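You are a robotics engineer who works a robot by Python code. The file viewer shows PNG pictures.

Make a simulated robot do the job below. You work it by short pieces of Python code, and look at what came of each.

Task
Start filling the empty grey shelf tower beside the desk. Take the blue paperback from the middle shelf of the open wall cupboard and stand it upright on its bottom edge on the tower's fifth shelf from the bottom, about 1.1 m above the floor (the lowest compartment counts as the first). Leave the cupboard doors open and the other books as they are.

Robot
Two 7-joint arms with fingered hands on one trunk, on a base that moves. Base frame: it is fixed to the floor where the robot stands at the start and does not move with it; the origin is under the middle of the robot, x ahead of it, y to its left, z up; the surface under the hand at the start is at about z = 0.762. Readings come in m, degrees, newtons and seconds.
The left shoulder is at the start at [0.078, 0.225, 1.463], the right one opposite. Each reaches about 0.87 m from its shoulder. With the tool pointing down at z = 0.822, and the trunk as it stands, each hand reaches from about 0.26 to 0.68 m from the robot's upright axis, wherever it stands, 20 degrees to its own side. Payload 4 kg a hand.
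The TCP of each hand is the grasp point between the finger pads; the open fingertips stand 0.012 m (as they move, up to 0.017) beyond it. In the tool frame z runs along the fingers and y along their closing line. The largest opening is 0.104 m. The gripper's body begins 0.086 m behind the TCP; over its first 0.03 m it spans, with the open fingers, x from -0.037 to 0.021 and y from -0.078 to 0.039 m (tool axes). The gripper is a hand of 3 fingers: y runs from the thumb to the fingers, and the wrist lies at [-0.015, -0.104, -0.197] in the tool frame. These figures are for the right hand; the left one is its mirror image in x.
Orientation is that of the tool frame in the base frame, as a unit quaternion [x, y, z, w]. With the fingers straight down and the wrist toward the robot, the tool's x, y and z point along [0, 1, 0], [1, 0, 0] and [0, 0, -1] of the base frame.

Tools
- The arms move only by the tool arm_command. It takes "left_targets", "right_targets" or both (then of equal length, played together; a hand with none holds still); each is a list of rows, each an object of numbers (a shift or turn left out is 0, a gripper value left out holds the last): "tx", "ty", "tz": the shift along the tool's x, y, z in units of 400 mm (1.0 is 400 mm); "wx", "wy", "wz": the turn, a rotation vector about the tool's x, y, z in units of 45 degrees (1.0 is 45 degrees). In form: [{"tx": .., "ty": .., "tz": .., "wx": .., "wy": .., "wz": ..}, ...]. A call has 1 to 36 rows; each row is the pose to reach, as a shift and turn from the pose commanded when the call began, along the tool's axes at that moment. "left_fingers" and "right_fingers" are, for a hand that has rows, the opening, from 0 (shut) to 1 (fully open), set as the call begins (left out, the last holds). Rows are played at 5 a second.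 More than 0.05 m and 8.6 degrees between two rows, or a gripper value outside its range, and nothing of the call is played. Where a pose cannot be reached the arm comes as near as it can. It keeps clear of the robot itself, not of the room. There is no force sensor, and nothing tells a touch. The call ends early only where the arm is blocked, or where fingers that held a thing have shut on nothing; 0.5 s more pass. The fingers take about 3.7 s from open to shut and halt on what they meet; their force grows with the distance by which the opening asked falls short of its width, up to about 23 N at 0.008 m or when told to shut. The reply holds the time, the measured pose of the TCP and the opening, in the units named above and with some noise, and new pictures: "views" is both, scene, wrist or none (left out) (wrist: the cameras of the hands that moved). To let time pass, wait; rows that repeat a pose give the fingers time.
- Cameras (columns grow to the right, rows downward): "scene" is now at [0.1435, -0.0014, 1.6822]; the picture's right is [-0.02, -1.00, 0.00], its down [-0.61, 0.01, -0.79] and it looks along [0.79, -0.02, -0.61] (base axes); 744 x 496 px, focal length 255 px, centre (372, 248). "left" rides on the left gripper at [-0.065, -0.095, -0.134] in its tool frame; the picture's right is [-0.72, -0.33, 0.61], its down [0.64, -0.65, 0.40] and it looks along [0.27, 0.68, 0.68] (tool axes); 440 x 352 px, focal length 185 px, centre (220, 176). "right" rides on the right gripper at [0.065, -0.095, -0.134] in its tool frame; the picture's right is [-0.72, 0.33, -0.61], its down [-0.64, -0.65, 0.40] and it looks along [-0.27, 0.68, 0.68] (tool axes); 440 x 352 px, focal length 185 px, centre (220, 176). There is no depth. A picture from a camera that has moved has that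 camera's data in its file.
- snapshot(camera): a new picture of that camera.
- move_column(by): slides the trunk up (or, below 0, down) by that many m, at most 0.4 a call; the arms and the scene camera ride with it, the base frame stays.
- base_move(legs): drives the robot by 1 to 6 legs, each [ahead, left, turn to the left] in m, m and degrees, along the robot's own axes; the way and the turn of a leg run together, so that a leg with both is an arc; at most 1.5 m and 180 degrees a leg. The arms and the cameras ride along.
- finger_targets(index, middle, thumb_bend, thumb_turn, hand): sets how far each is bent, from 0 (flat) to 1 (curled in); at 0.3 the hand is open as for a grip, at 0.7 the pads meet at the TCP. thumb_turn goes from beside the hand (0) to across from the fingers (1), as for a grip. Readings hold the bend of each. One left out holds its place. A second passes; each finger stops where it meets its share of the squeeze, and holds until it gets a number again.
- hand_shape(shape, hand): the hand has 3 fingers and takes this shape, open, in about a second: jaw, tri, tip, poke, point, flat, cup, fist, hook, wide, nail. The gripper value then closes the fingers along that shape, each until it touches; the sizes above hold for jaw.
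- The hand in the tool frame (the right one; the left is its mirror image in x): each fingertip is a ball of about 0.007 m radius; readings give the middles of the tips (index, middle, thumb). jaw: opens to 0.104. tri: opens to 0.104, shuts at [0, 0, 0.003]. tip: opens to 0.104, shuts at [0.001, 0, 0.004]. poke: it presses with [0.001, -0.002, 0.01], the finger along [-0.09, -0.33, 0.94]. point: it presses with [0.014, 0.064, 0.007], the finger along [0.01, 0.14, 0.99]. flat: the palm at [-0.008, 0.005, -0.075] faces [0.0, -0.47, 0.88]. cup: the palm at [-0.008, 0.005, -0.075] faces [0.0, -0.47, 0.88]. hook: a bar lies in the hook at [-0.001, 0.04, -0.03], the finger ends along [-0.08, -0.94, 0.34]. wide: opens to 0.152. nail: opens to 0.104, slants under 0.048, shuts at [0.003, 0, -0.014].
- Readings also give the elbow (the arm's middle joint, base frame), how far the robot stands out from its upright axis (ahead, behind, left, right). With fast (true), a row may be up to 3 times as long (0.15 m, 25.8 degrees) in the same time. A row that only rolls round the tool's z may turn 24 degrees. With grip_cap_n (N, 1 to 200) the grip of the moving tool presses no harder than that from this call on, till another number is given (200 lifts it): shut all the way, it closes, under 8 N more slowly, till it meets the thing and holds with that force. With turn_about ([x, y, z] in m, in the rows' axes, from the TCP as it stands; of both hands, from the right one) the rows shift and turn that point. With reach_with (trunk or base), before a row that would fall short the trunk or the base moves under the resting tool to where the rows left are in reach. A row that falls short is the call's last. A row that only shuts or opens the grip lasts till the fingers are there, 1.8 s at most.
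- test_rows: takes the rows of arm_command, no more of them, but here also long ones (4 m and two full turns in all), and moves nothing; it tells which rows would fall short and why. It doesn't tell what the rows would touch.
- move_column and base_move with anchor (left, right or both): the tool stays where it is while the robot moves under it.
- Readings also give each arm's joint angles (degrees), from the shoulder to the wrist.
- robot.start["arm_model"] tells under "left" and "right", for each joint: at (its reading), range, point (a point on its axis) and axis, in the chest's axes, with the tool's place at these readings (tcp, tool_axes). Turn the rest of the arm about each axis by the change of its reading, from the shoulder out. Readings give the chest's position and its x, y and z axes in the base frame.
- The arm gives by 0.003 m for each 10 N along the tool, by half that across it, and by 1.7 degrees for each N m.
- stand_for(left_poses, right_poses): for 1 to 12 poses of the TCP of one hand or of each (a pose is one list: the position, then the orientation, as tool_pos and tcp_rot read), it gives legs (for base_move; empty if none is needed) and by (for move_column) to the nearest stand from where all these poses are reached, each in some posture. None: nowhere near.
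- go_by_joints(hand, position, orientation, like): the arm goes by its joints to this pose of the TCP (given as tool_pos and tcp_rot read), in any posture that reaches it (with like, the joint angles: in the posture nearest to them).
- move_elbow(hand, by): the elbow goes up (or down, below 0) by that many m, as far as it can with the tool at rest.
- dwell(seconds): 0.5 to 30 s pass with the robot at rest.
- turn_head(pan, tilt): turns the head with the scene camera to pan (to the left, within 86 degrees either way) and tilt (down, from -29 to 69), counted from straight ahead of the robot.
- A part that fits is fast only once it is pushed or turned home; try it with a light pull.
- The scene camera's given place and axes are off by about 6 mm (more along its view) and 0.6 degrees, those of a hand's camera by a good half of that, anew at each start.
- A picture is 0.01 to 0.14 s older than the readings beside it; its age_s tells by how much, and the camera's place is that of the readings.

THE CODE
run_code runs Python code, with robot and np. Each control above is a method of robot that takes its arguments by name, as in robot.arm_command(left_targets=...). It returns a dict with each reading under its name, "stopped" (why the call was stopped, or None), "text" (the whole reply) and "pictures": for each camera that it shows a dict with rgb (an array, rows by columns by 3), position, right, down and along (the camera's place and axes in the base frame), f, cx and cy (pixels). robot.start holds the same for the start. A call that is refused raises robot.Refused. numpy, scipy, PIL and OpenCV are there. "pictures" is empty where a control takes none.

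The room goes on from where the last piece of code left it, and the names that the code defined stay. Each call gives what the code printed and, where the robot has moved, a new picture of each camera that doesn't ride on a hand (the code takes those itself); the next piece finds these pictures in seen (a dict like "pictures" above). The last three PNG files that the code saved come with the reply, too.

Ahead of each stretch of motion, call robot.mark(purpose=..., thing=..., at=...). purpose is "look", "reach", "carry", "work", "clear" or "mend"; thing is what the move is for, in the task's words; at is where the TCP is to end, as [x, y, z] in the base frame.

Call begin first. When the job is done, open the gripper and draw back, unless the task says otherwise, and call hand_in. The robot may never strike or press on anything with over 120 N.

Request:
begin()

```text
The code runs in /workdir/runs/start0.
clock: 0.0
left_tool_pos: [0.3158, 0.2257, 1.7174]
left_tcp_rot: [0.706, 0.709, 0.0, 0.001]
left_grip_width: 0.1034
left_shape: jaw
left_bend: [0.3, 0.3, 0.3, 0.97]
left_fingertips: [[-0.0068, 0.0579, 0.0027], [0.01, 0.059, 0.004], [0.0, -0.0591, 0.0022]]
left_joint angles: [22.1, 141.0, 36.1, 95.8, 136.9, -95.0, 37.1]
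left_elbow: [0.0282, 0.4162, 1.7183]
right_tool_pos: [0.5219, -0.2061, 0.9784]
right_tcp_rot: [0.707, 0.707, -0.001, -0.001]
right_grip_width: 0.1036
right_shape: jaw
right_bend: [0.3, 0.3, 0.3, 0.97]
right_fingertips: [[0.0063, 0.0578, 0.0032], [-0.0112, 0.0591, 0.004], [0.0006, -0.0596, 0.0019]]
right_joint angles: [0.5, 12.4, -10.4, 102.7, 3.9, -64.6, 14.2]
right_elbow: [0.0999, -0.2901, 1.1502]
trunk travel left (down, up): [-0.877, 0.063]
robot x, y, heading: [-0.0001, 0.0018, 0.1]
stands out: [0.597, 0.305, 0.496, 0.35]
chest position: [0.0012, -0.0003, 1.4605]
chest axes: [[1.0, 0.0, -0.0013], [0.0, 1.0, -0.0004], [0.0013, 0.0004, 1.0]]
head pan, tilt: [-1.3, 37.4]
at 0 s; pictures: scene
```

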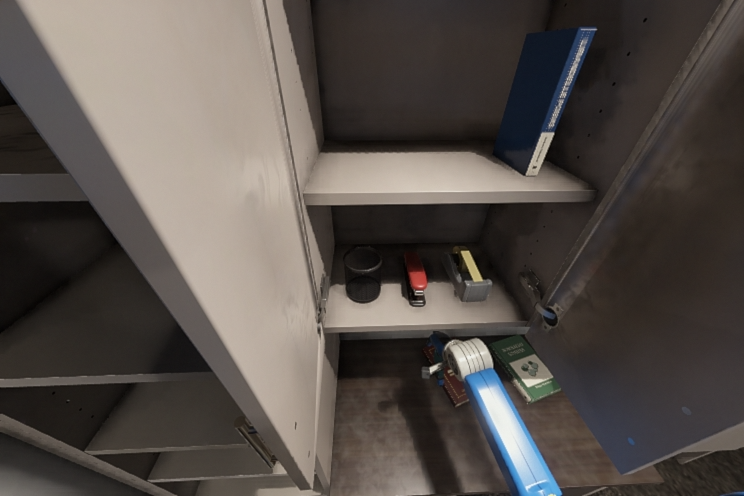

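```python
import json
from PIL import Image
s=robot.start
for k,v in s.items():
    if k not in('pictures','text'): print(k, v)
print({k:{kk:(vv if kk!='rgb' else vv.shape) for kk,vv in v.items()} for k,v in s['pictures'].items()})
def save(p,name,sc=2):
    im=Image.fromarray(np.asarray(p['rgb']).astype('uint8'))
    im=im.resize((im.width*sc,im.height*sc),Image.LANCZOS); im.save(name)
P={}
for c in ['scene','left','right']:
    r=robot.snapshot(camera=c)
    p=r['pictures'][c]; P[c+'0']=p
    print(c,{kk:vv for kk,vv in p.items() if kk!='rgb'})
    save(p,c+'0.png')
```

```text
stopped None
clock 0.0
left_tool_pos [0.3158, 0.2257, 1.7174]
left_tcp_rot [0.706, 0.709, 0.0, 0.001]
left_grip_width 0.1034
left_shape jaw
left_bend [0.3, 0.3, 0.3, 0.97]
left_fingertips [[-0.0068, 0.0579, 0.0027], [0.01, 0.059, 0.004], [0.0, -0.0591, 0.0022]]
left_joint angles [22.1, 141.0, 36.1, 95.8, 136.9, -95.0, 37.1]
left_elbow [0.0282, 0.4162, 1.7183]
right_tool_pos [0.5219, -0.2061, 0.9784]
right_tcp_rot [0.707, 0.707, -0.001, -0.001]
right_grip_width 0.1036
right_shape jaw
right_bend [0.3, 0.3, 0.3, 0.97]
right_fingertips [[0.0063, 0.0578, 0.0032], [-0.0112, 0.0591, 0.004], [0.0006, -0.0596, 0.0019]]
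right_joint angles [0.5, 12.4, -10.4, 102.7, 3.9, -64.6, 14.2]
right_elbow [0.0999, -0.2901, 1.1502]
trunk travel left (down, up) [-0.877, 0.063]
robot x, y, heading [-0.0001, 0.0018, 0.1]
stands out [0.597, 0.305, 0.496, 0.35]
chest position [0.0012, -0.0003, 1.4605]
chest axes [[1.0, 0.0, -0.0013], [0.0, 1.0, -0.0004], [0.0013, 0.0004, 1.0]]
head pan, tilt [-1.3, 37.4]
arm_model {'left': {'at': [22.13, 140.98, 36.15, 95.83, 136.9, -94.95, 37.12], 'range': [[-66.0, 170.0], [-23.0, 147.0], [-147.0, 147.0], [2.0, 144.0], [-164.0, 164.0], [-115.0, 115.0], [-172.0, 172.0]], 'point': [[0.0682, 0.1544, 0.001], [0.0759, 0.2239, 0.0025], [0.0557, 0.2855, 0.0733], [0.0255, 0.413, 0.2574], [0.0804, 0.3691, 0.3377], [0.2068, 0.2385, 0.4573], [0.2401, 0.2385, 0.4135]], 'axis': [[0.0004, -0.9552, -0.2959], [0.9259, -0.1115, 0.3611], [0.2105, -0.6414, -0.7378], [0.7995, 0.5472, -0.2476], [-0.581, 0.6002, -0.5498], [-0.4797, -0.7982, -0.3643], [-0.6049, 0.0001, 0.7963]], 'slides': [False, False, False, False, False, False, False], 'tcp': [0.312, 0.2233, 0.2605], 'tool_axes': [[-0.001, 1.0, -0.0009], [1.0, 0.001, 0.0038], [0.0038, -0.0008, -1.0]]}, 'right': {'at': [0.48, 12.43, -10.37, 102.68, 3.9, -64.56, 14.16], 'range': [[-66.0, 170.0], [-23.0, 147.0], [-147.0, 147.0], [2.0, 144.0], [-164.0, 164.0], [-115.0, 115.0], [-172.0, 172.0]], 'point': [[0.0682, -0.1556, 0.0009], [0.0683, -0.2256, 0.0009], [0.0692, -0.2462, -0.0929], [0.1009, -0.289, -0.3125], [0.2057, -0.2715, -0.3223], [0.414, -0.2234, -0.282], [0.4472, -0.2234, -0.3259]], 'axis': [[-0.0004, -0.9555, 0.2951], [-1.0, -0.0024, -0.0092], [0.0095, -0.2149, -0.9766], [0.1803, -0.9603, 0.213], [0.9575, 0.2209, 0.1854], [0.1952, -0.9696, 0.1473], [0.603, 0.0002, -0.7977]], 'slides': [False, False, False, False, False, False, False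], 'tcp': [0.5188, -0.2083, -0.4791], 'tool_axes': [[0.0, 1.0, 0.0003], [1.0, 0.0, 0.0015], [0.0015, 0.0003, -1.0]]}}
{'scene': {'position': array([ 1.4350e-01, -1.4000e-03,  1.6822e+00]), 'right': array([-2.300e-02, -9.997e-01,  5.000e-04]), 'down': array([-0.6077,  0.0136, -0.7941]), 'along': array([ 0.7939, -0.0185, -0.6078]), 'f': 255.0, 'cx': 372.0, 'cy': 248.0, 'age_s': 0.096, 'rgb': (496, 744, 3)}, 'right': {'position': array([ 0.4265, -0.1412,  1.1149]), 'right': array([ 0.3265, -0.7191,  0.6135]), 'down': array([-0.6529, -0.6409, -0.4037]), 'along': array([ 0.6834, -0.2687, -0.6787]), 'f': 185.0, 'cx': 220.0, 'cy': 176.0, 'age_s': 0.073, 'rgb': (352, 440, 3)}, 'left': {'position': array([0.2216, 0.1605, 1.852 ]), 'right': array([-0.3252, -0.7201, -0.6129]), 'down': array([-0.6531,  0.6398, -0.4052]), 'along': array([ 0.6839,  0.2686, -0.6783]), 'f': 185.0, 'cx': 220.0, 'cy': 176.0, 'age_s': 0.074, 'rgb': (352, 440, 3)}}
scene {'position': array([ 1.4350e-01, -1.4000e-03,  1.6822e+00]), 'right': array([-2.300e-02, -9.997e-01,  5.000e-04]), 'down': array([-0.6077,  0.0136, -0.7941]), 'along': array([ 0.7939, -0.0185, -0.6078]), 'f': 255.0, 'cx': 372.0, 'cy': 248.0, 'age_s': 0.096}
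left {'position': array([0.2216, 0.1605, 1.852 ]), 'right': array([-0.3252, -0.7201, -0.6129]), 'down': array([-0.6531,  0.6398, -0.4052]), 'along': array([ 0.6839,  0.2686, -0.6783]), 'f': 185.0, 'cx': 220.0, 'cy': 176.0, 'age_s': 0.074}
right {'position': array([ 0.4265, -0.1412,  1.1149]), 'right': array([ 0.3265, -0.7191,  0.6135]), 'down': array([-0.6529, -0.6409, -0.4037]), 'along': array([ 0.6834, -0.2687, -0.6787]), 'f': 185.0, 'cx': 220.0, 'cy': 176.0, 'age_s': 0.073}
at 0 s; pictures: scene0.png, left0.png, right0.png
```

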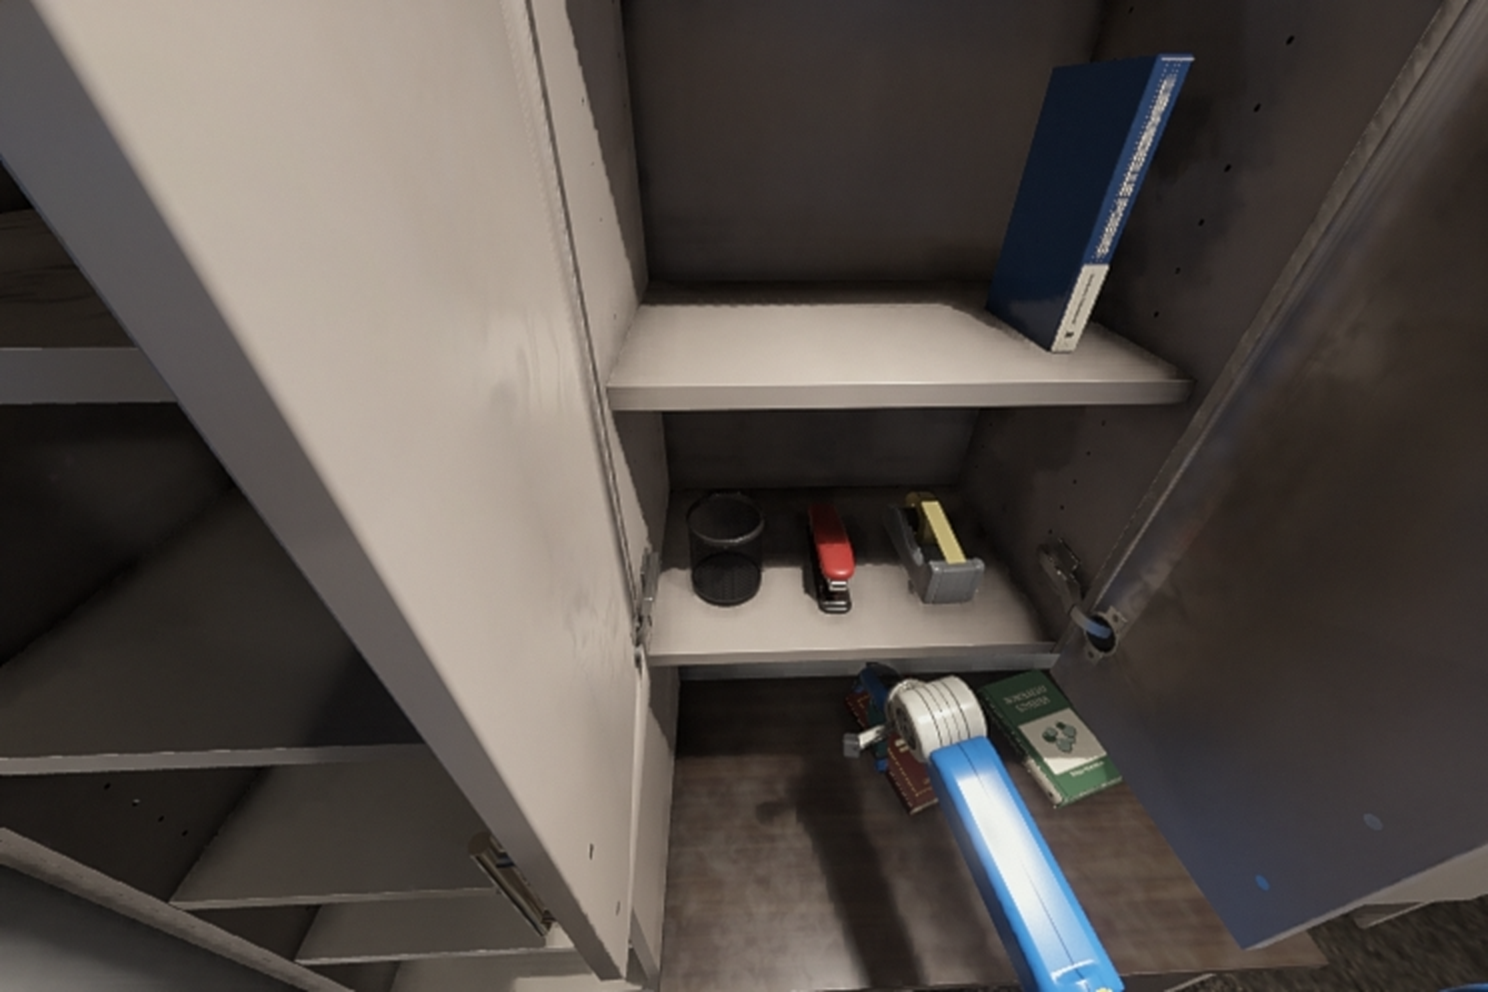

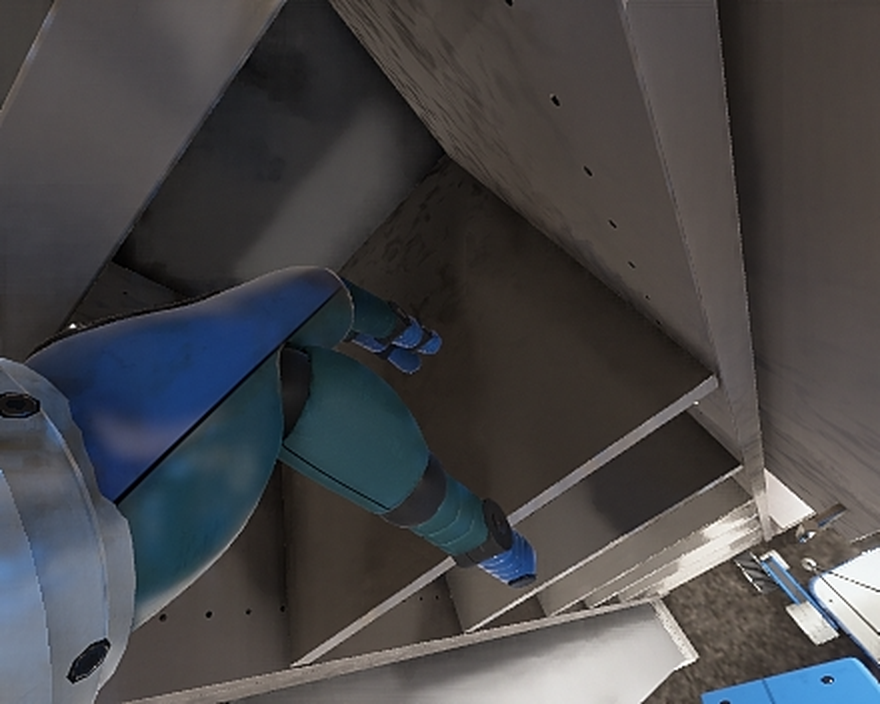

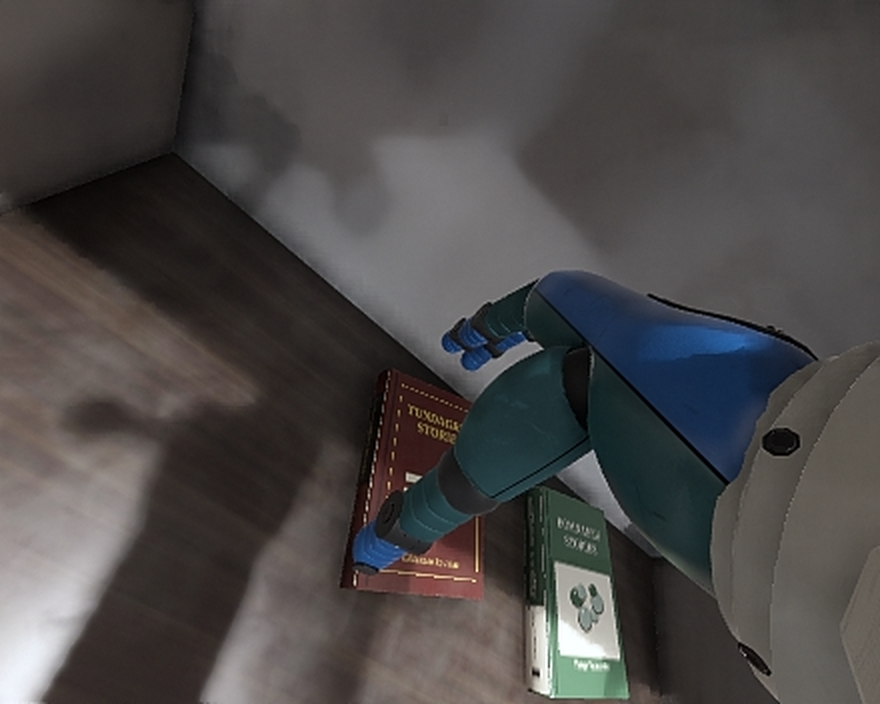

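```python
np.set_printoptions(precision=4,suppress=True)
def ray(p,u,v):
    d=np.array(p['along'])+np.array(p['right'])*(u-p['cx'])/p['f']+np.array(p['down'])*(v-p['cy'])/p['f']
    return np.array(p['position']),d/np.linalg.norm(d)
def hit(p,u,v,ax,val):
    o,d=ray(p,u,v); return o+d*(val-o[ax])/d[ax]
def proj(p,X):
    d=np.array(X)-np.array(p['position']); z=d@p['along']
    return np.array([p['cx']+p['f']*(d@p['right'])/z,p['cy']+p['f']*(d@p['down'])/z]).T
def tri(obs):
    A=np.zeros((3,3));b=np.zeros(3)
    for p,u,v in obs:
        o,d=ray(p,u,v);M=np.eye(3)-np.outer(d,d);A+=M;b+=M@o
    X=np.linalg.solve(A,b)
    return X,[proj(p,X)-[u,v] for p,u,v in obs]
S=P['scene0'];Rr=P['right0'];L=P['left0']
print('desk back left',hit(Rr,87.5,76,2,.762), hit(Rr,10,104,2,.762),hit(Rr,328,278,2,.762))
print('desk left edge',hit(S,340,340,2,.762),hit(S,331,490,2,.762))
print('desk front',hit(S,662,482,2,.762),hit(S,565,488,2,.762))
print('green book',tri([(S,528,404.5),(Rr,275,348)]))
print('red book',tri([(S,456,404.5),(Rr,179,295)]))
for n,uv in dict(bl=(325,328),br=(528,322),ml=(304,193),mr=(597,190),mbl=(324,141),bk=(526,175),bk2=(537,175),bt=(579,28),bt2=(597,28),bb=(493,153),btb=(526,34)).items():
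    print(n,[hit(S,*uv,0,x) for x in (0.45,0.5,0.55)])
```

```text
desk back left [0.7412 0.0913 0.762 ] [0.5907 0.0897 0.762 ] [ 0.7605 -0.8182  0.762 ]
desk left edge [0.7377 0.1137 0.762 ] [0.2928 0.1035 0.762 ]
desk front [ 0.2882 -0.7887  0.762 ] [ 0.2824 -0.5192  0.762 ]
green book (array([ 0.4744, -0.4951,  0.822 ]), [array([-0.2097, -3.9859]), array([-3.7793,  5.7336])])
red book (array([ 0.4717, -0.2725,  0.8293]), [array([ 1.5621, -2.2874]), array([-5.9633,  1.8896])])
bl [array([0.45  , 0.0844, 1.2498]), array([0.5   , 0.0984, 1.1793]), array([0.55  , 0.1124, 1.1087])]
br [array([ 0.45  , -0.3194,  1.2566]), array([ 0.5   , -0.3713,  1.1872]), array([ 0.55  , -0.4232,  1.1178])]
ml [array([0.45  , 0.0793, 1.5385]), array([0.5   , 0.0925, 1.515 ]), array([0.55  , 0.1056, 1.4916])]
mr [array([ 0.45  , -0.3052,  1.5388]), array([ 0.5   , -0.3547,  1.5154]), array([ 0.55  , -0.4043,  1.492 ])]
mbl [array([0.45  , 0.0463, 1.6023]), array([0.5   , 0.0541, 1.5892]), array([0.55  , 0.0619, 1.5762])]
bk [array([ 0.45  , -0.2026,  1.5601]), array([ 0.5   , -0.2354,  1.5401]), array([ 0.55  , -0.2682,  1.5202])]
bk2 [array([ 0.45  , -0.2166,  1.5599]), array([ 0.5   , -0.2518,  1.54  ]), array([ 0.55  , -0.2869,  1.52  ])]
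bt [array([ 0.45  , -0.1999,  1.7005]), array([ 0.5   , -0.2323,  1.7035]), array([ 0.55  , -0.2647,  1.7065])]
bt2 [array([ 0.45  , -0.2168,  1.7006]), array([ 0.5   , -0.252 ,  1.7036]), array([ 0.55  , -0.2871,  1.7066])]
bb [array([ 0.45  , -0.1526,  1.5875]), array([ 0.5   , -0.1773,  1.5721]), array([ 0.55  , -0.2019,  1.5567])]
btb [array([ 0.45  , -0.152 ,  1.6962]), array([ 0.5   , -0.1765,  1.6985]), array([ 0.55  , -0.2011,  1.7008])]
at 0 s; pictures: none, as the robot has not moved
```

```python
robot.mark(purpose="look",thing="grey shelf tower",at=s['right_tool_pos'])
r=robot.turn_head(pan=55,tilt=45)
print(r['text'])
P['s1']=r['pictures']['scene'];save(P['s1'],'s1.png')
print({kk:vv for kk,vv in P['s1'].items() if kk!='rgb'})
```

```text
clock: 1.7
left_tool_pos: [0.3156, 0.2256, 1.7171]
left_tcp_rot: [0.706, 0.709, -0.001, 0.001]
left_grip_width: 0.1034
left_shape: jaw
left_bend: [0.3, 0.3, 0.3, 0.97]
left_fingertips: [[-0.0068, 0.0579, 0.0027], [0.01, 0.059, 0.004], [0.0, -0.0591, 0.0022]]
left_joint angles: [22.1, 141.0, 36.1, 95.9, 136.9, -95.0, 37.2]
left_elbow: [0.0282, 0.4162, 1.7183]
right_tool_pos: [0.522, -0.2056, 0.978]
right_tcp_rot: [0.707, 0.707, -0.002, 0.0]
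right_grip_width: 0.1036
right_shape: jaw
right_bend: [0.3, 0.3, 0.3, 0.97]
right_fingertips: [[0.0063, 0.0578, 0.0032], [-0.0112, 0.0591, 0.004], [0.0006, -0.0596, 0.0019]]
right_joint angles: [0.5, 12.4, -10.4, 102.6, 3.8, -64.6, 14.2]
right_elbow: [0.1036, -0.2911, 1.1488]
trunk travel left (down, up): [-0.877, 0.063]
robot x, y, heading: [-0.0001, 0.0018, 0.1]
stands out: [0.597, 0.305, 0.496, 0.35]
chest position: [0.0013, -0.0002, 1.4605]
chest axes: [[1.0, 0.0, -0.0013], [0.0, 1.0, -0.0005], [0.0013, 0.0005, 1.0]]
head pan, tilt: [55.1, 44.9]
{'position': array([0.1011, 0.0709, 1.6705]), 'right': array([ 0.8197, -0.5727, -0.0008]), 'down': array([-0.4055, -0.5794, -0.707 ]), 'along': array([ 0.4045,  0.5799, -0.7072]), 'f': 255.0, 'cx': 372.0, 'cy': 248.0, 'age_s': 0.083}
at 2 s; pictures: scene, s1.png
```

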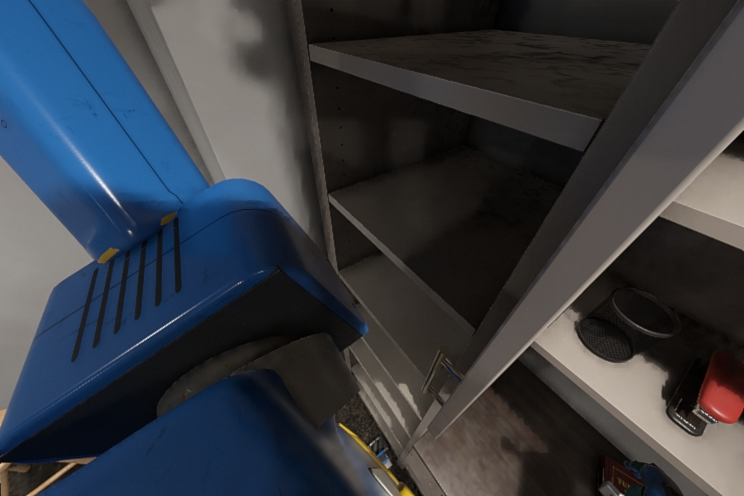

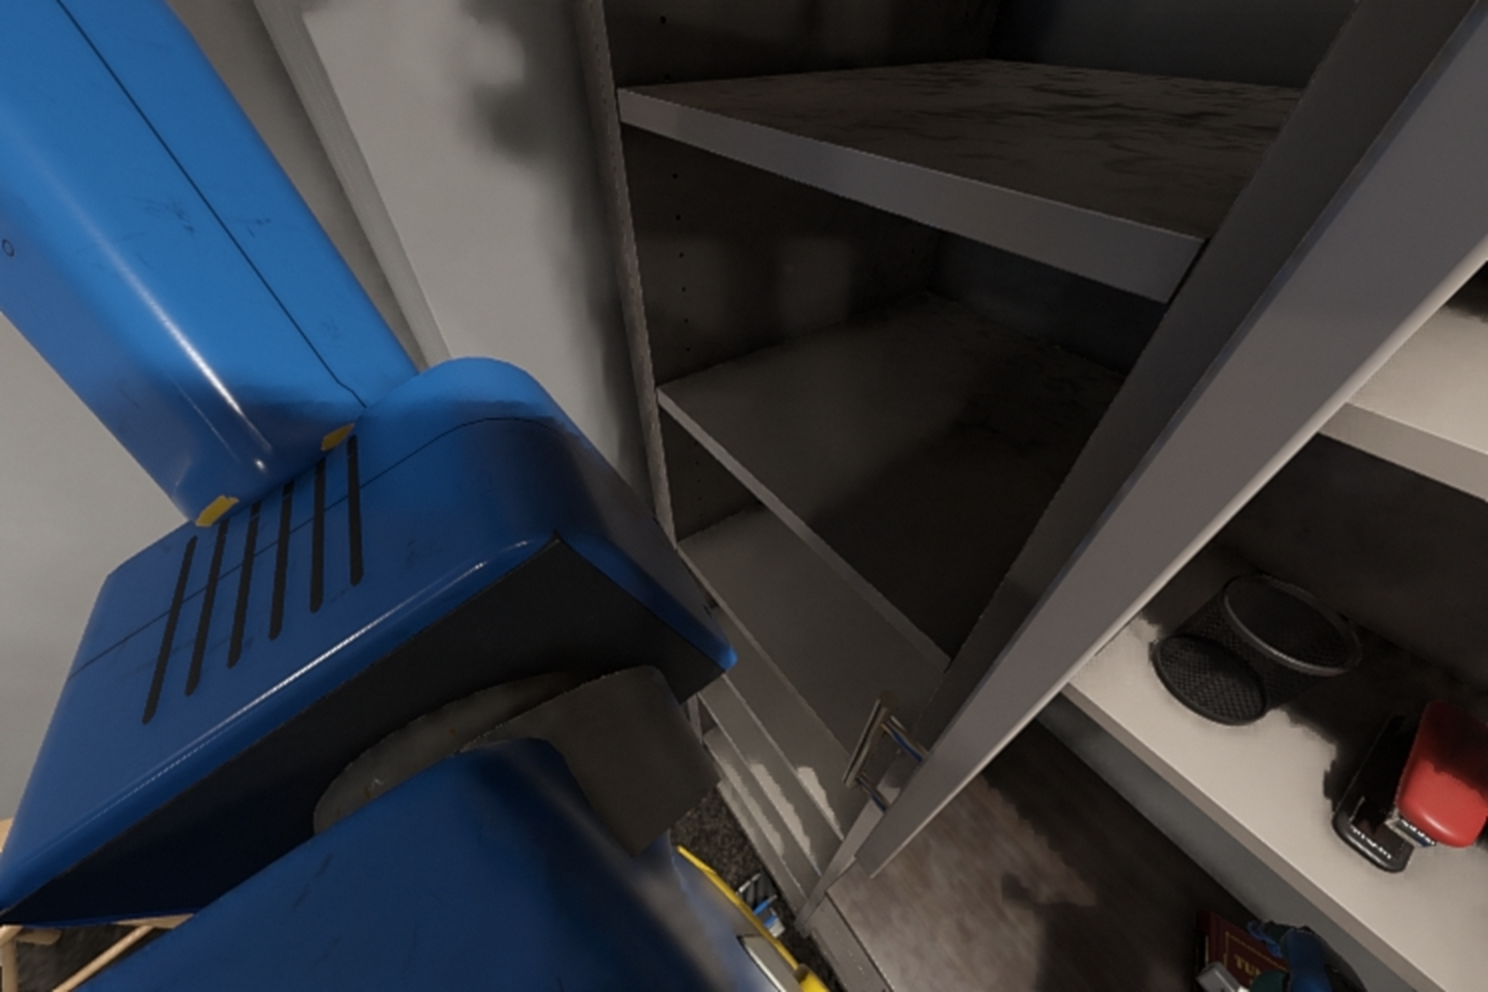

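```python
S1=P['s1']
print('A left',tri([(S1,309,44),(L,146,331.5)]))
print('B left',tri([(S1,328.5,194),(L,232,316)]))
print('C left',tri([(S1,339,272),(L,274,308)]))
print('A right',tri([(S1,603,119),(L,358,187.5)]))
print('cup bottom left corner',tri([(S1,533,341),(S,325,328)]))
print('pen cup rim centre',tri([(S1,646,313),(S,363,260)]))
print('door bottom corner',tri([(S1,436,439),(S,313,490)]))
def crop(p,box,name,sc=4,gam=1.0):
    a=np.asarray(p['rgb']).astype(float)/255
    a=(a**gam*255).astype('uint8')
    im=Image.fromarray(a).crop(box); im=im.resize((im.width*sc,im.height*sc),Image.BICUBIC); im.save(name)
crop(L,(220,170,440,352),'a.png',6,0.7)
crop(S1,(280,180,520,496),'b.png',4,0.6)
crop(S,(0,150,372,496),'c.png',3,0.6)
```

```text
A left (array([0.2972, 0.4976, 1.6174]), [array([4.5035, 1.5617]), array([-1.8291,  4.9325])])
B left (array([0.2955, 0.4979, 1.3691]), [array([3.3399, 0.5166]), array([-0.5625,  3.3818])])
C left (array([0.2947, 0.4977, 1.1126]), [array([2.8083, 0.2983]), array([-0.2426,  2.7246])])
A right (array([0.2998, 0.1189, 1.6205]), [array([ 9.6698, -0.7906]), array([-2.0973,  3.4141])])
cup bottom left corner (array([0.423 , 0.0759, 1.2781]), [array([ 1.2644, -3.5801]), array([1.0849, 3.2165])])
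pen cup rim centre (array([0.5298, 0.0061, 1.3525]), [array([ 0.8177, -2.4188]), array([0.6667, 1.6665])])
door bottom corner (array([0.2156, 0.0733, 1.2215]), [array([ 0.8375, -2.7372]), array([0.8908, 3.2566])])
at 2 s; pictures: a.png, b.png, c.png
```

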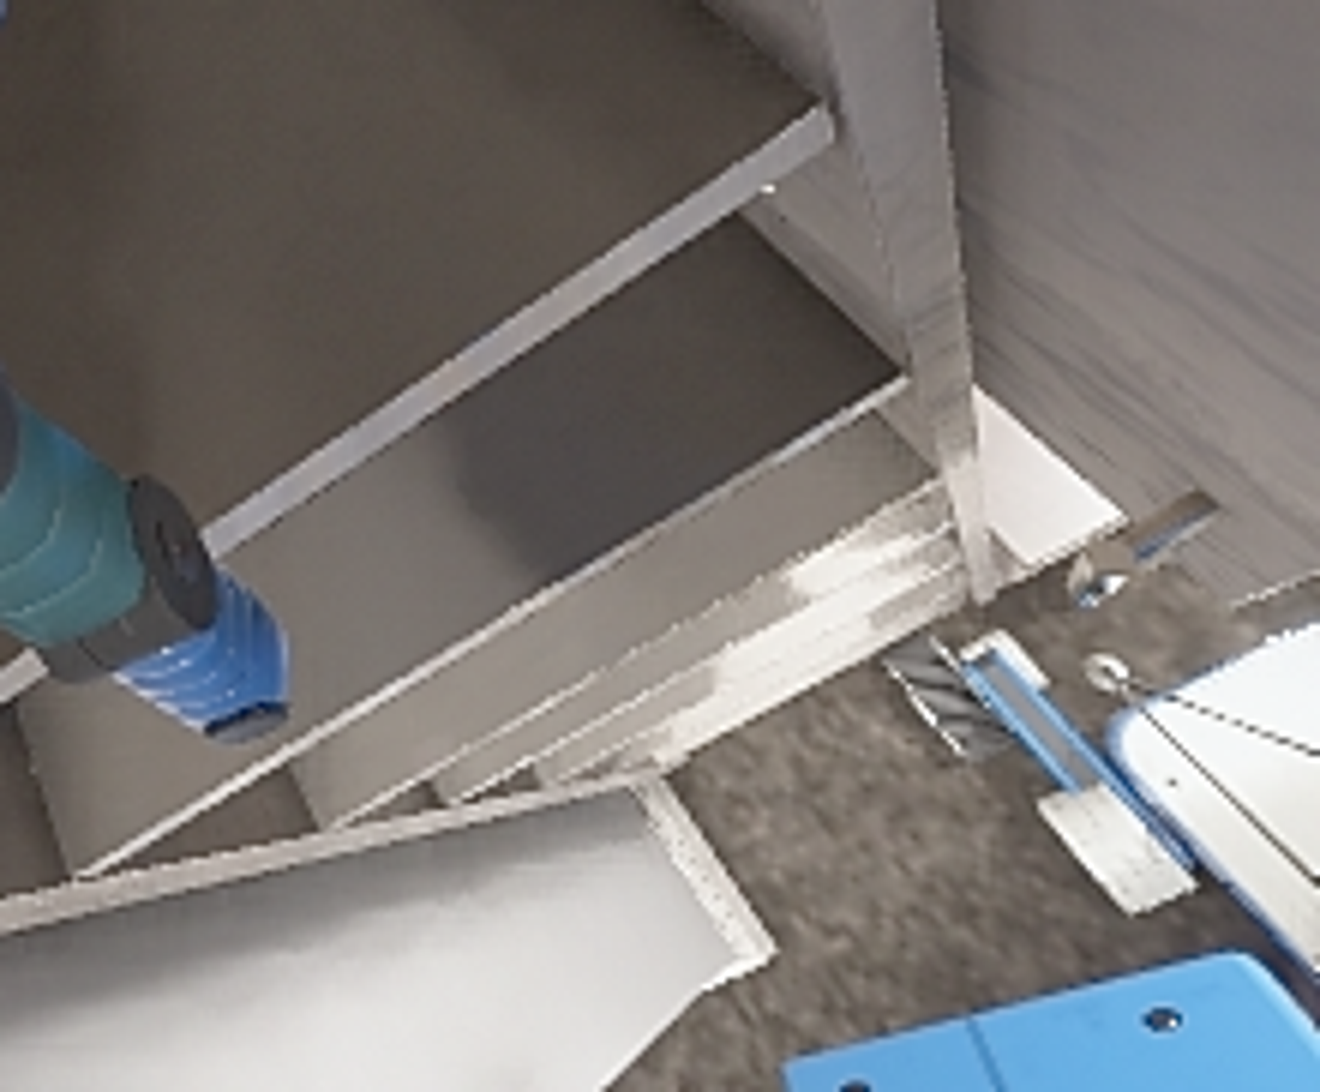

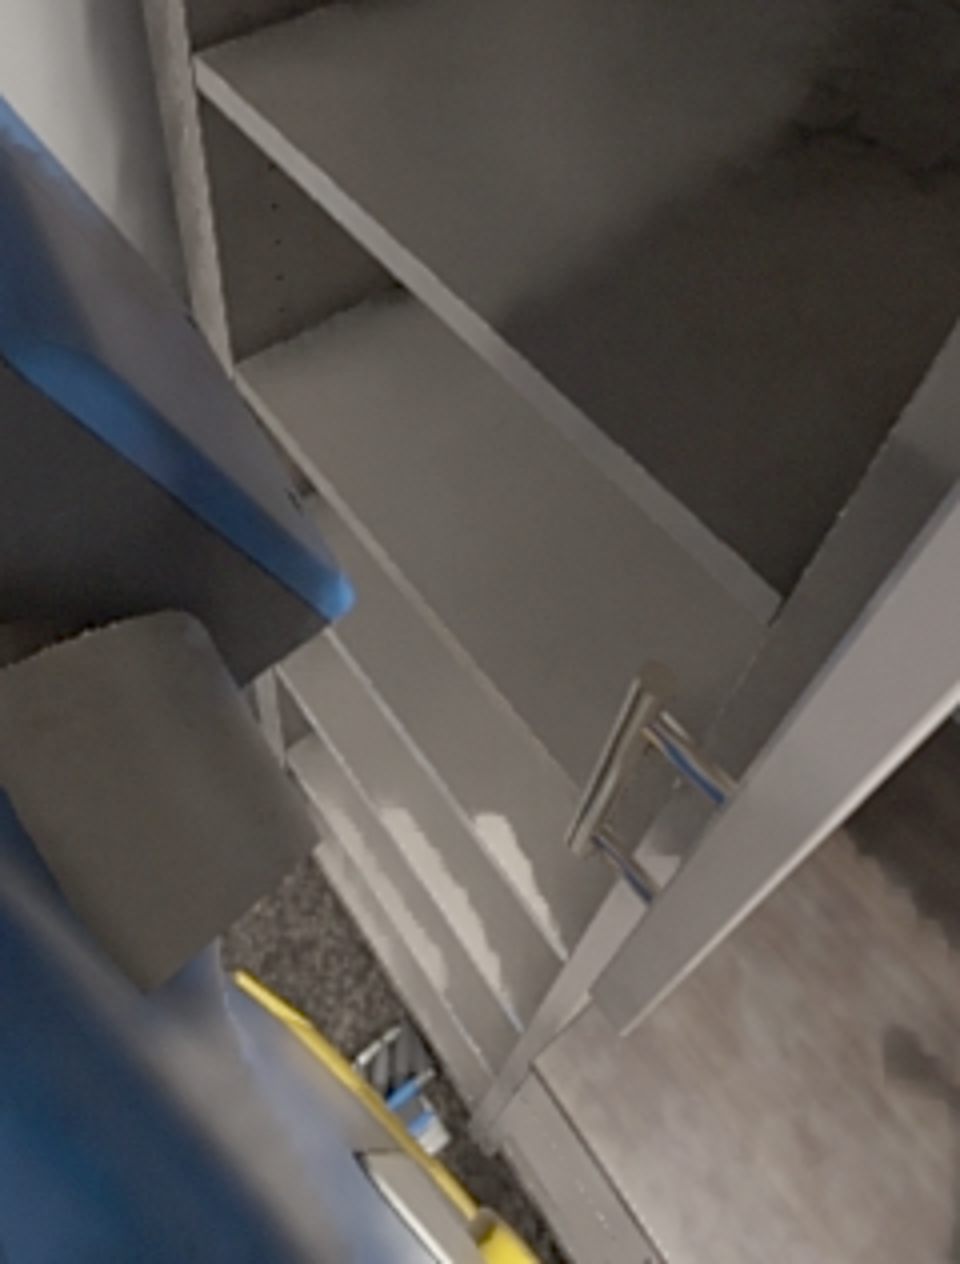

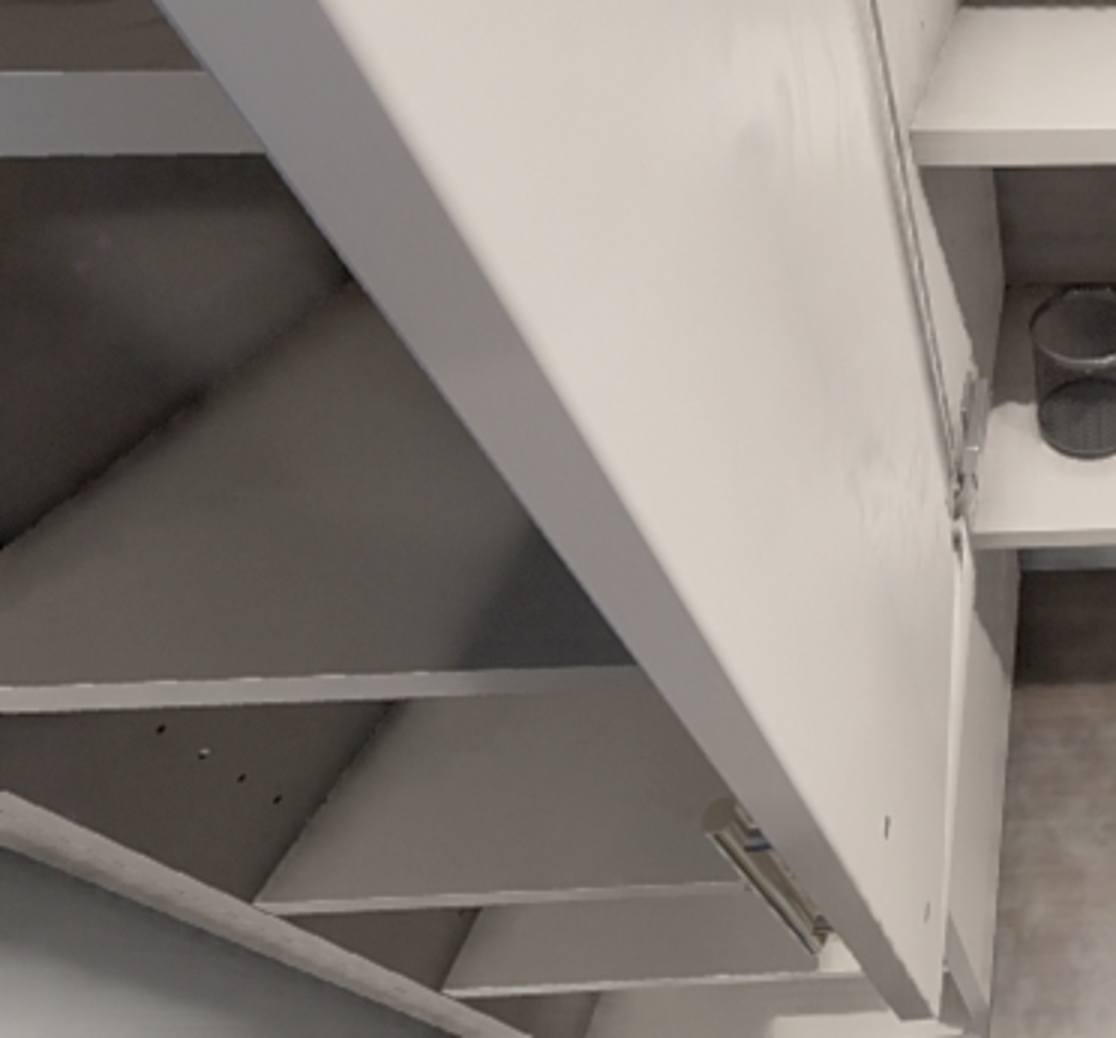

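```python
for uv in [(330,299),(349,328),(338,335),(382,271),(395,265)]: print(uv,hit(L,*uv,2,0))
for uv in [(3,412),(85,461),(40,490)]: print(uv,hit(S1,*uv,2,0),hit(S1,*uv,2,.45))
robot.mark(purpose="look",thing="floor behind the robot, on the way to the shelf tower",at=s['right_tool_pos'])
r=robot.turn_head(pan=86,tilt=48)
P['s2']=r['pictures']['scene'];crop(P['s2'],(0,0,744,496),'s2.png',2,0.8)
print({kk:vv for kk,vv in P['s2'].items() if kk!='rgb'})
```

```text
(330, 299) [0.3011 0.5357 0.    ]
(349, 328) [0.1193 0.5366 0.    ]
(338, 335) [0.1108 0.6298 0.    ]
(382, 271) [0.3046 0.117  0.    ]
(395, 265) [0.3007 0.0269 0.    ]
(3, 412) [-1.3992  1.5619  0.    ] [-0.995   1.1602  0.45  ]
(85, 461) [-1.0025  1.0248  0.    ] [-0.7052  0.7678  0.45  ]
(40, 490) [-1.1696  1.0118 -0.    ] [-0.8273  0.7584  0.45  ]
{'position': array([0.058 , 0.0834, 1.6662]), 'right': array([ 0.9975, -0.07  , -0.0013]), 'down': array([-0.0528, -0.7407, -0.6698]), 'along': array([ 0.0459,  0.6682, -0.7425]), 'f': 255.0, 'cx': 372.0, 'cy': 248.0, 'age_s': 0.071}
at 3 s; pictures: scene, s2.png
```

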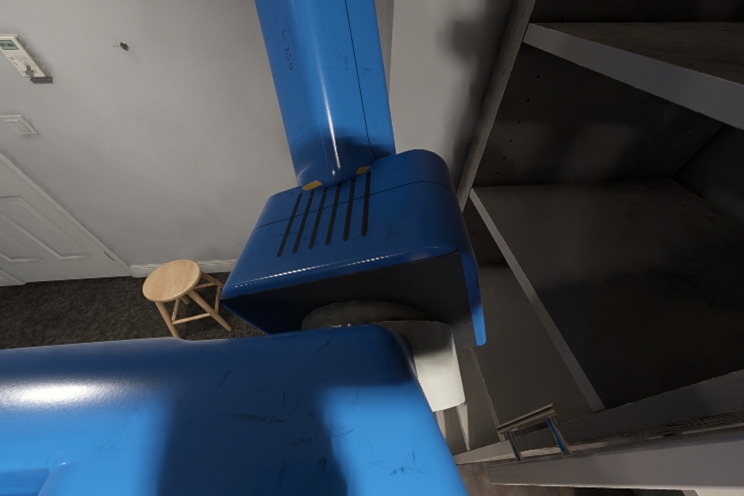

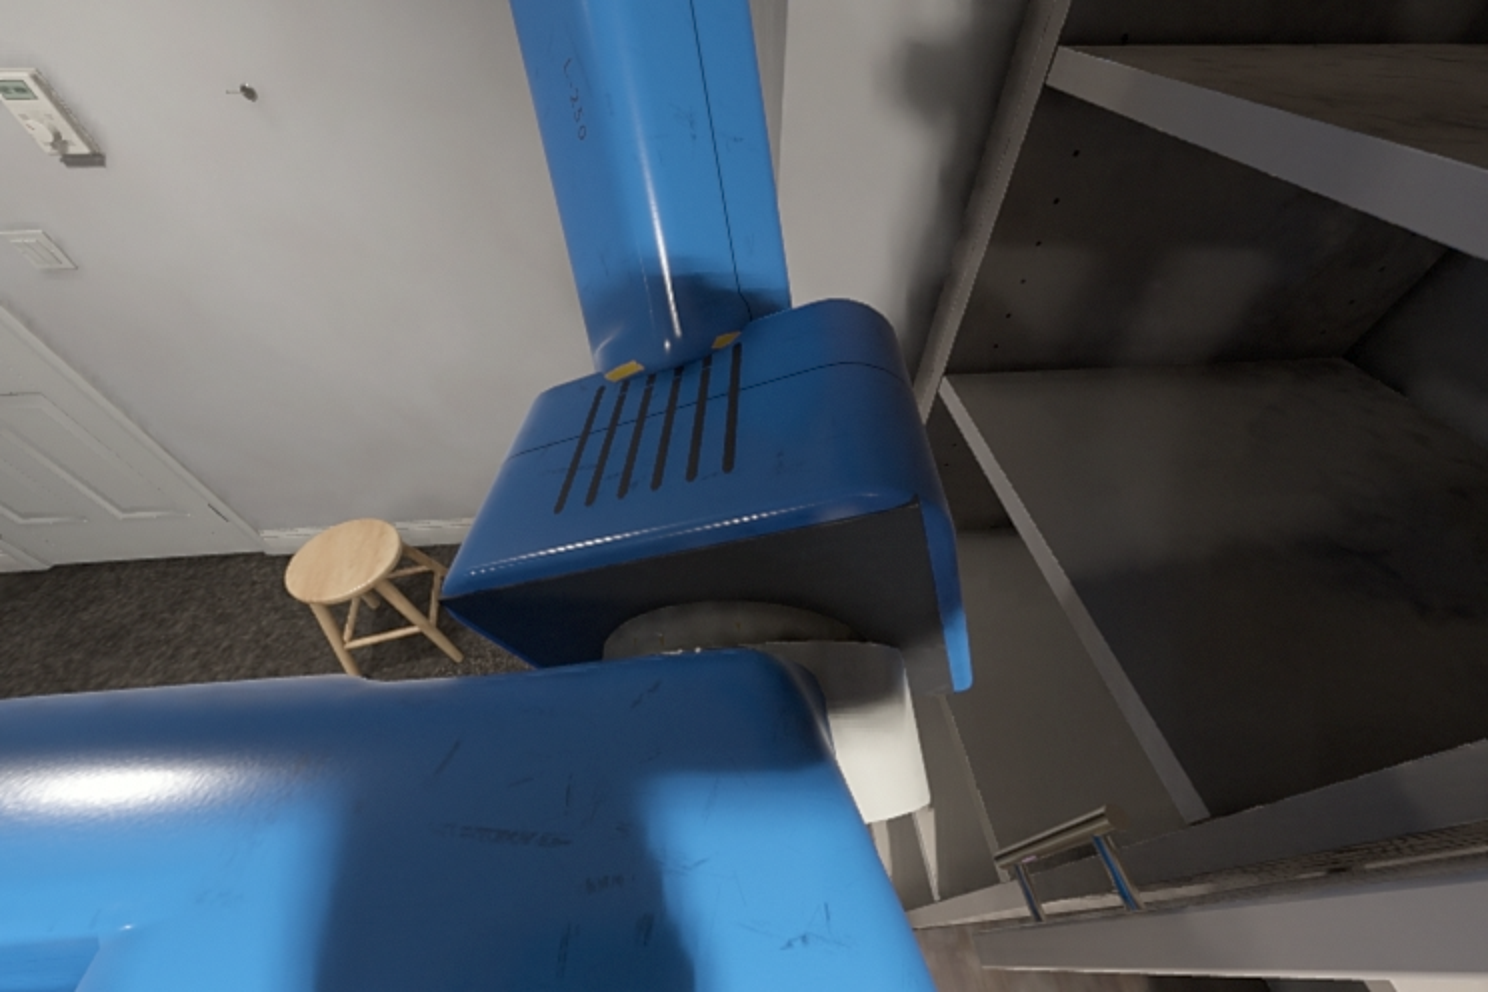

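```python
S2=P['s2']
for uv in [(230,330),(185,303),(180,340),(135,277),(235,272)]: print(uv,hit(S2,*uv,2,0))
robot.mark(purpose="look",thing="floor behind the robot and the right cupboard door",at=s['right_tool_pos'])
r=robot.turn_head(pan=-80,tilt=42)
P['s3']=r['pictures']['scene'];crop(P['s3'],(0,0,744,496),'s3.png',2,0.8)
print({kk:vv for kk,vv in P['s3'].items() if kk!='rgb'})
```

```text
(230, 330) [-0.8586  0.8998  0.    ]
(185, 303) [-1.2527  1.1361  0.    ]
(180, 340) [-1.1693  0.8522  0.    ]
(135, 277) [-1.7503  1.4063  0.    ]
(235, 272) [-0.9667  1.4003  0.    ]
{'position': array([ 0.0675, -0.0859,  1.675 ]), 'right': array([-0.9846, -0.1749,  0.0013]), 'down': array([-0.1181,  0.6595, -0.7424]), 'along': array([ 0.129 , -0.7311, -0.67  ]), 'f': 255.0, 'cx': 372.0, 'cy': 248.0, 'age_s': 0.091}
at 6 s; pictures: scene, s3.png
```

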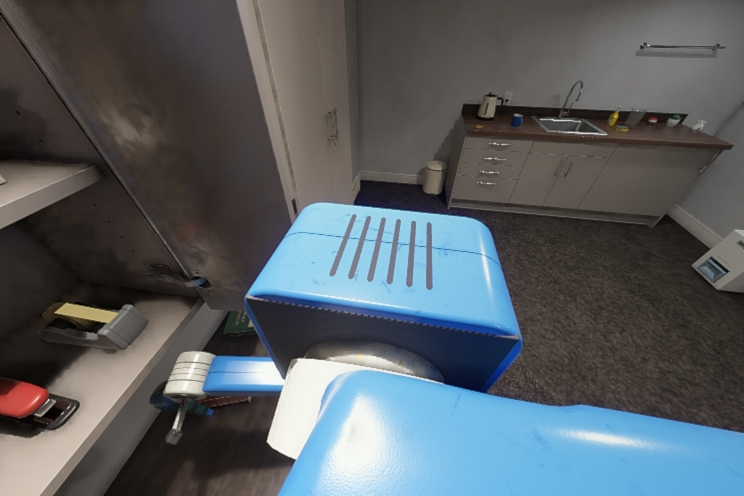

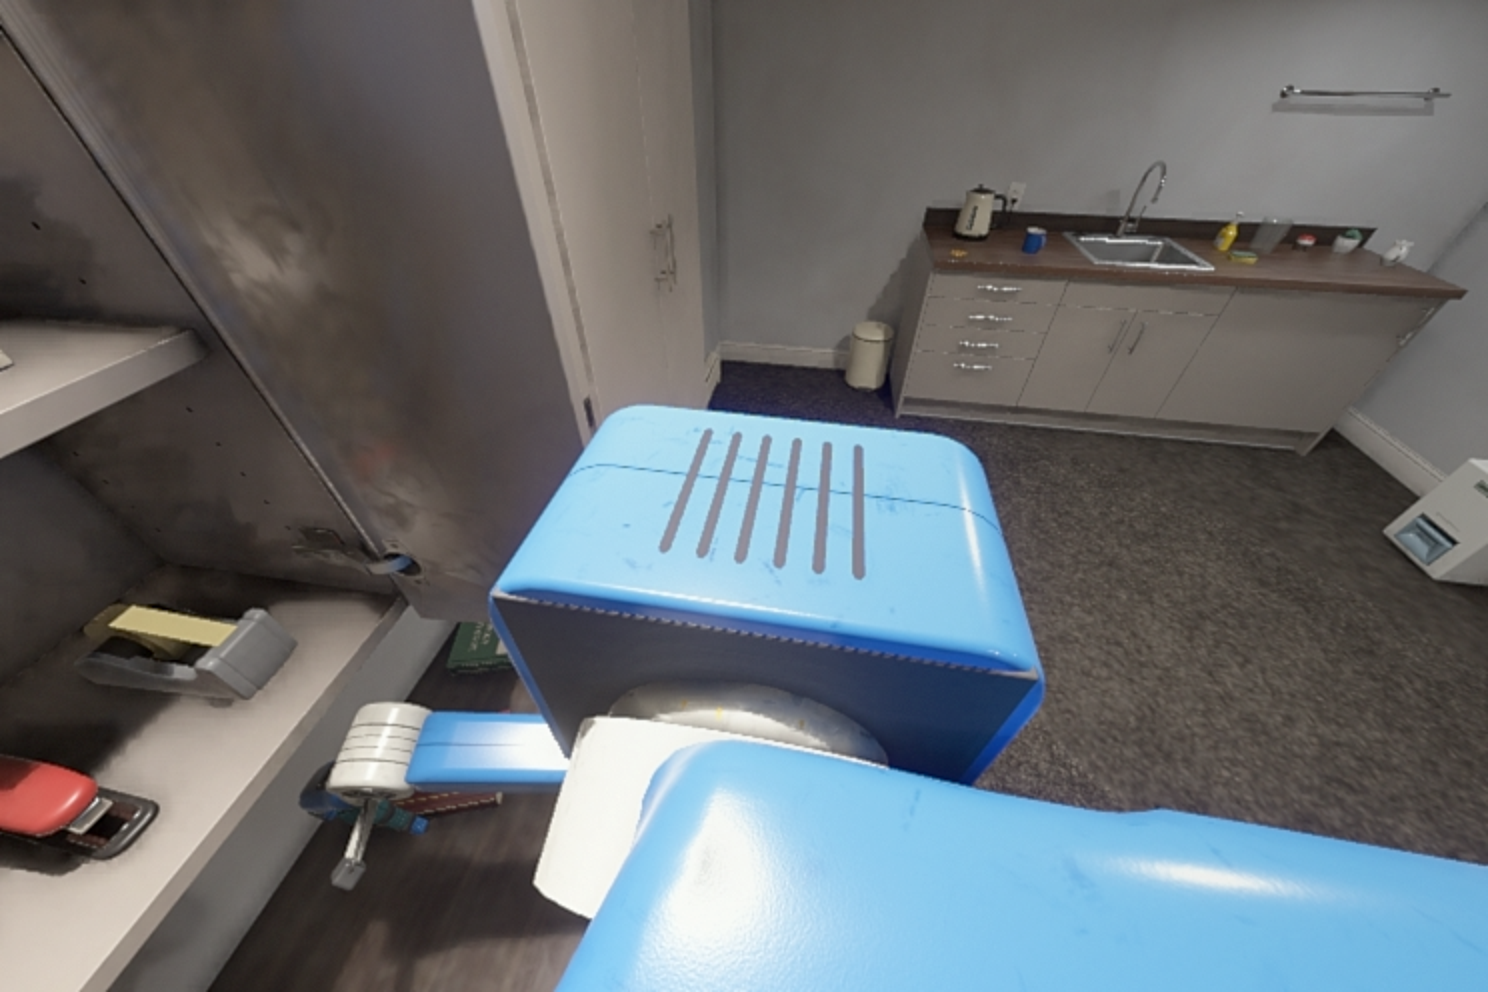

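```python
S3=P['s3']
robot.mark(purpose="look",thing="blue paperback",at=s['right_tool_pos'])
r=robot.turn_head(pan=-30,tilt=20)
P['s4']=r['pictures']['scene'];crop(P['s4'],(0,0,744,496),'s4.png',2,0.7)
S4=P['s4']
print({kk:vv for kk,vv in P['s4'].items() if kk!='rgb'})
```

```text
{'position': array([ 0.1375, -0.0488,  1.7111]), 'right': array([-0.5015, -0.8652,  0.0009]), 'down': array([-0.2986,  0.1721, -0.9387]), 'along': array([ 0.812 , -0.4711, -0.3446]), 'f': 255.0, 'cx': 372.0, 'cy': 248.0, 'age_s': 0.098}
at 8 s; pictures: scene, s4.png
```

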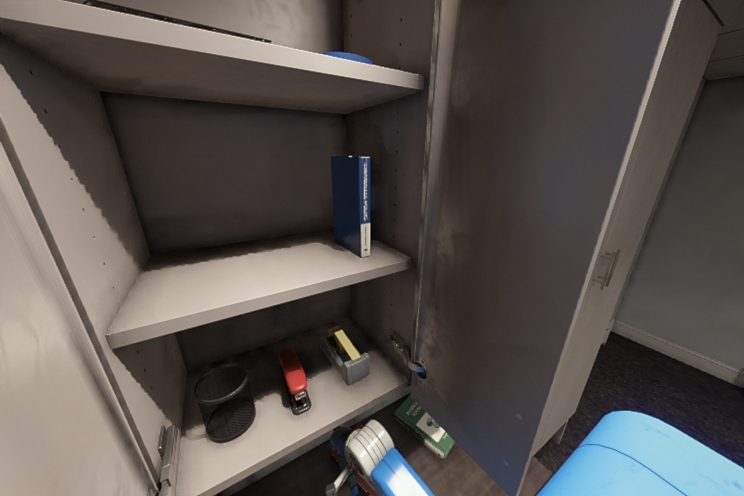

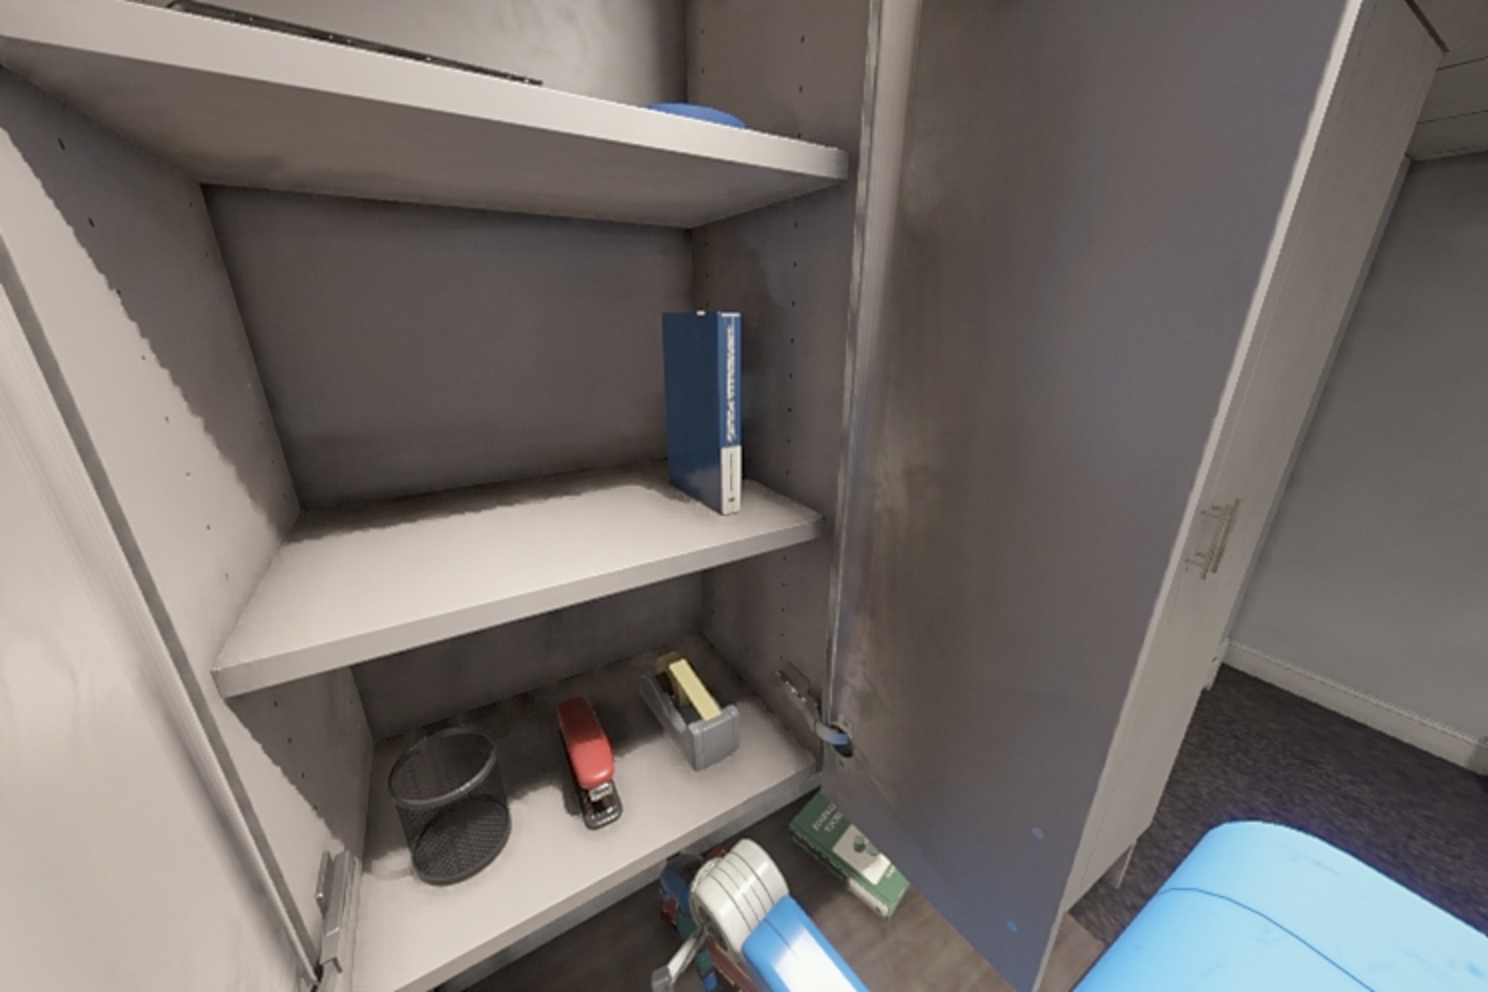

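```python
from PIL import ImageDraw
def gcrop(p,box,name,sc=6,gam=0.7,pts=None,step=10):
    a=np.asarray(p['rgb']).astype(float)/255
    a=(a**gam*255).astype('uint8')
    im=Image.fromarray(a).crop(box); im=im.resize((im.width*sc,im.height*sc),Image.BICUBIC)
    d=ImageDraw.Draw(im)
    for u in range((box[0]//step+1)*step,box[2],step):
        x=(u-box[0])*sc; d.line([(x,0),(x,8)],fill='yellow'); d.text((x-8,10),str(u),fill='yellow')
    for v in range((box[1]//step+1)*step,box[3],step):
        y=(v-box[1])*sc; d.line([(0,y),(8,y)],fill='yellow'); d.text((10,y-5),str(v),fill='yellow')
    if pts is not None:
        for u,v in pts:
            x=(u-box[0])*sc;y=(v-box[1])*sc; d.ellipse([x-3,y-3,x+3,y+3],outline='red')
    im.save(name)
def avg(cam,n=6):
    ps=[robot.snapshot(camera=cam)['pictures'][cam] for i in range(n)]
    p=dict(ps[-1]); p['rgb']=np.mean([q['rgb'].astype(float) for q in ps],0).round().astype('uint8'); return p
S4=avg('scene')
gcrop(S,(460,15,630,215),'a.png',6)
gcrop(S4,(300,140,440,285),'b.png',8)
```

```text
at 8 s; pictures: a.png, b.png
```

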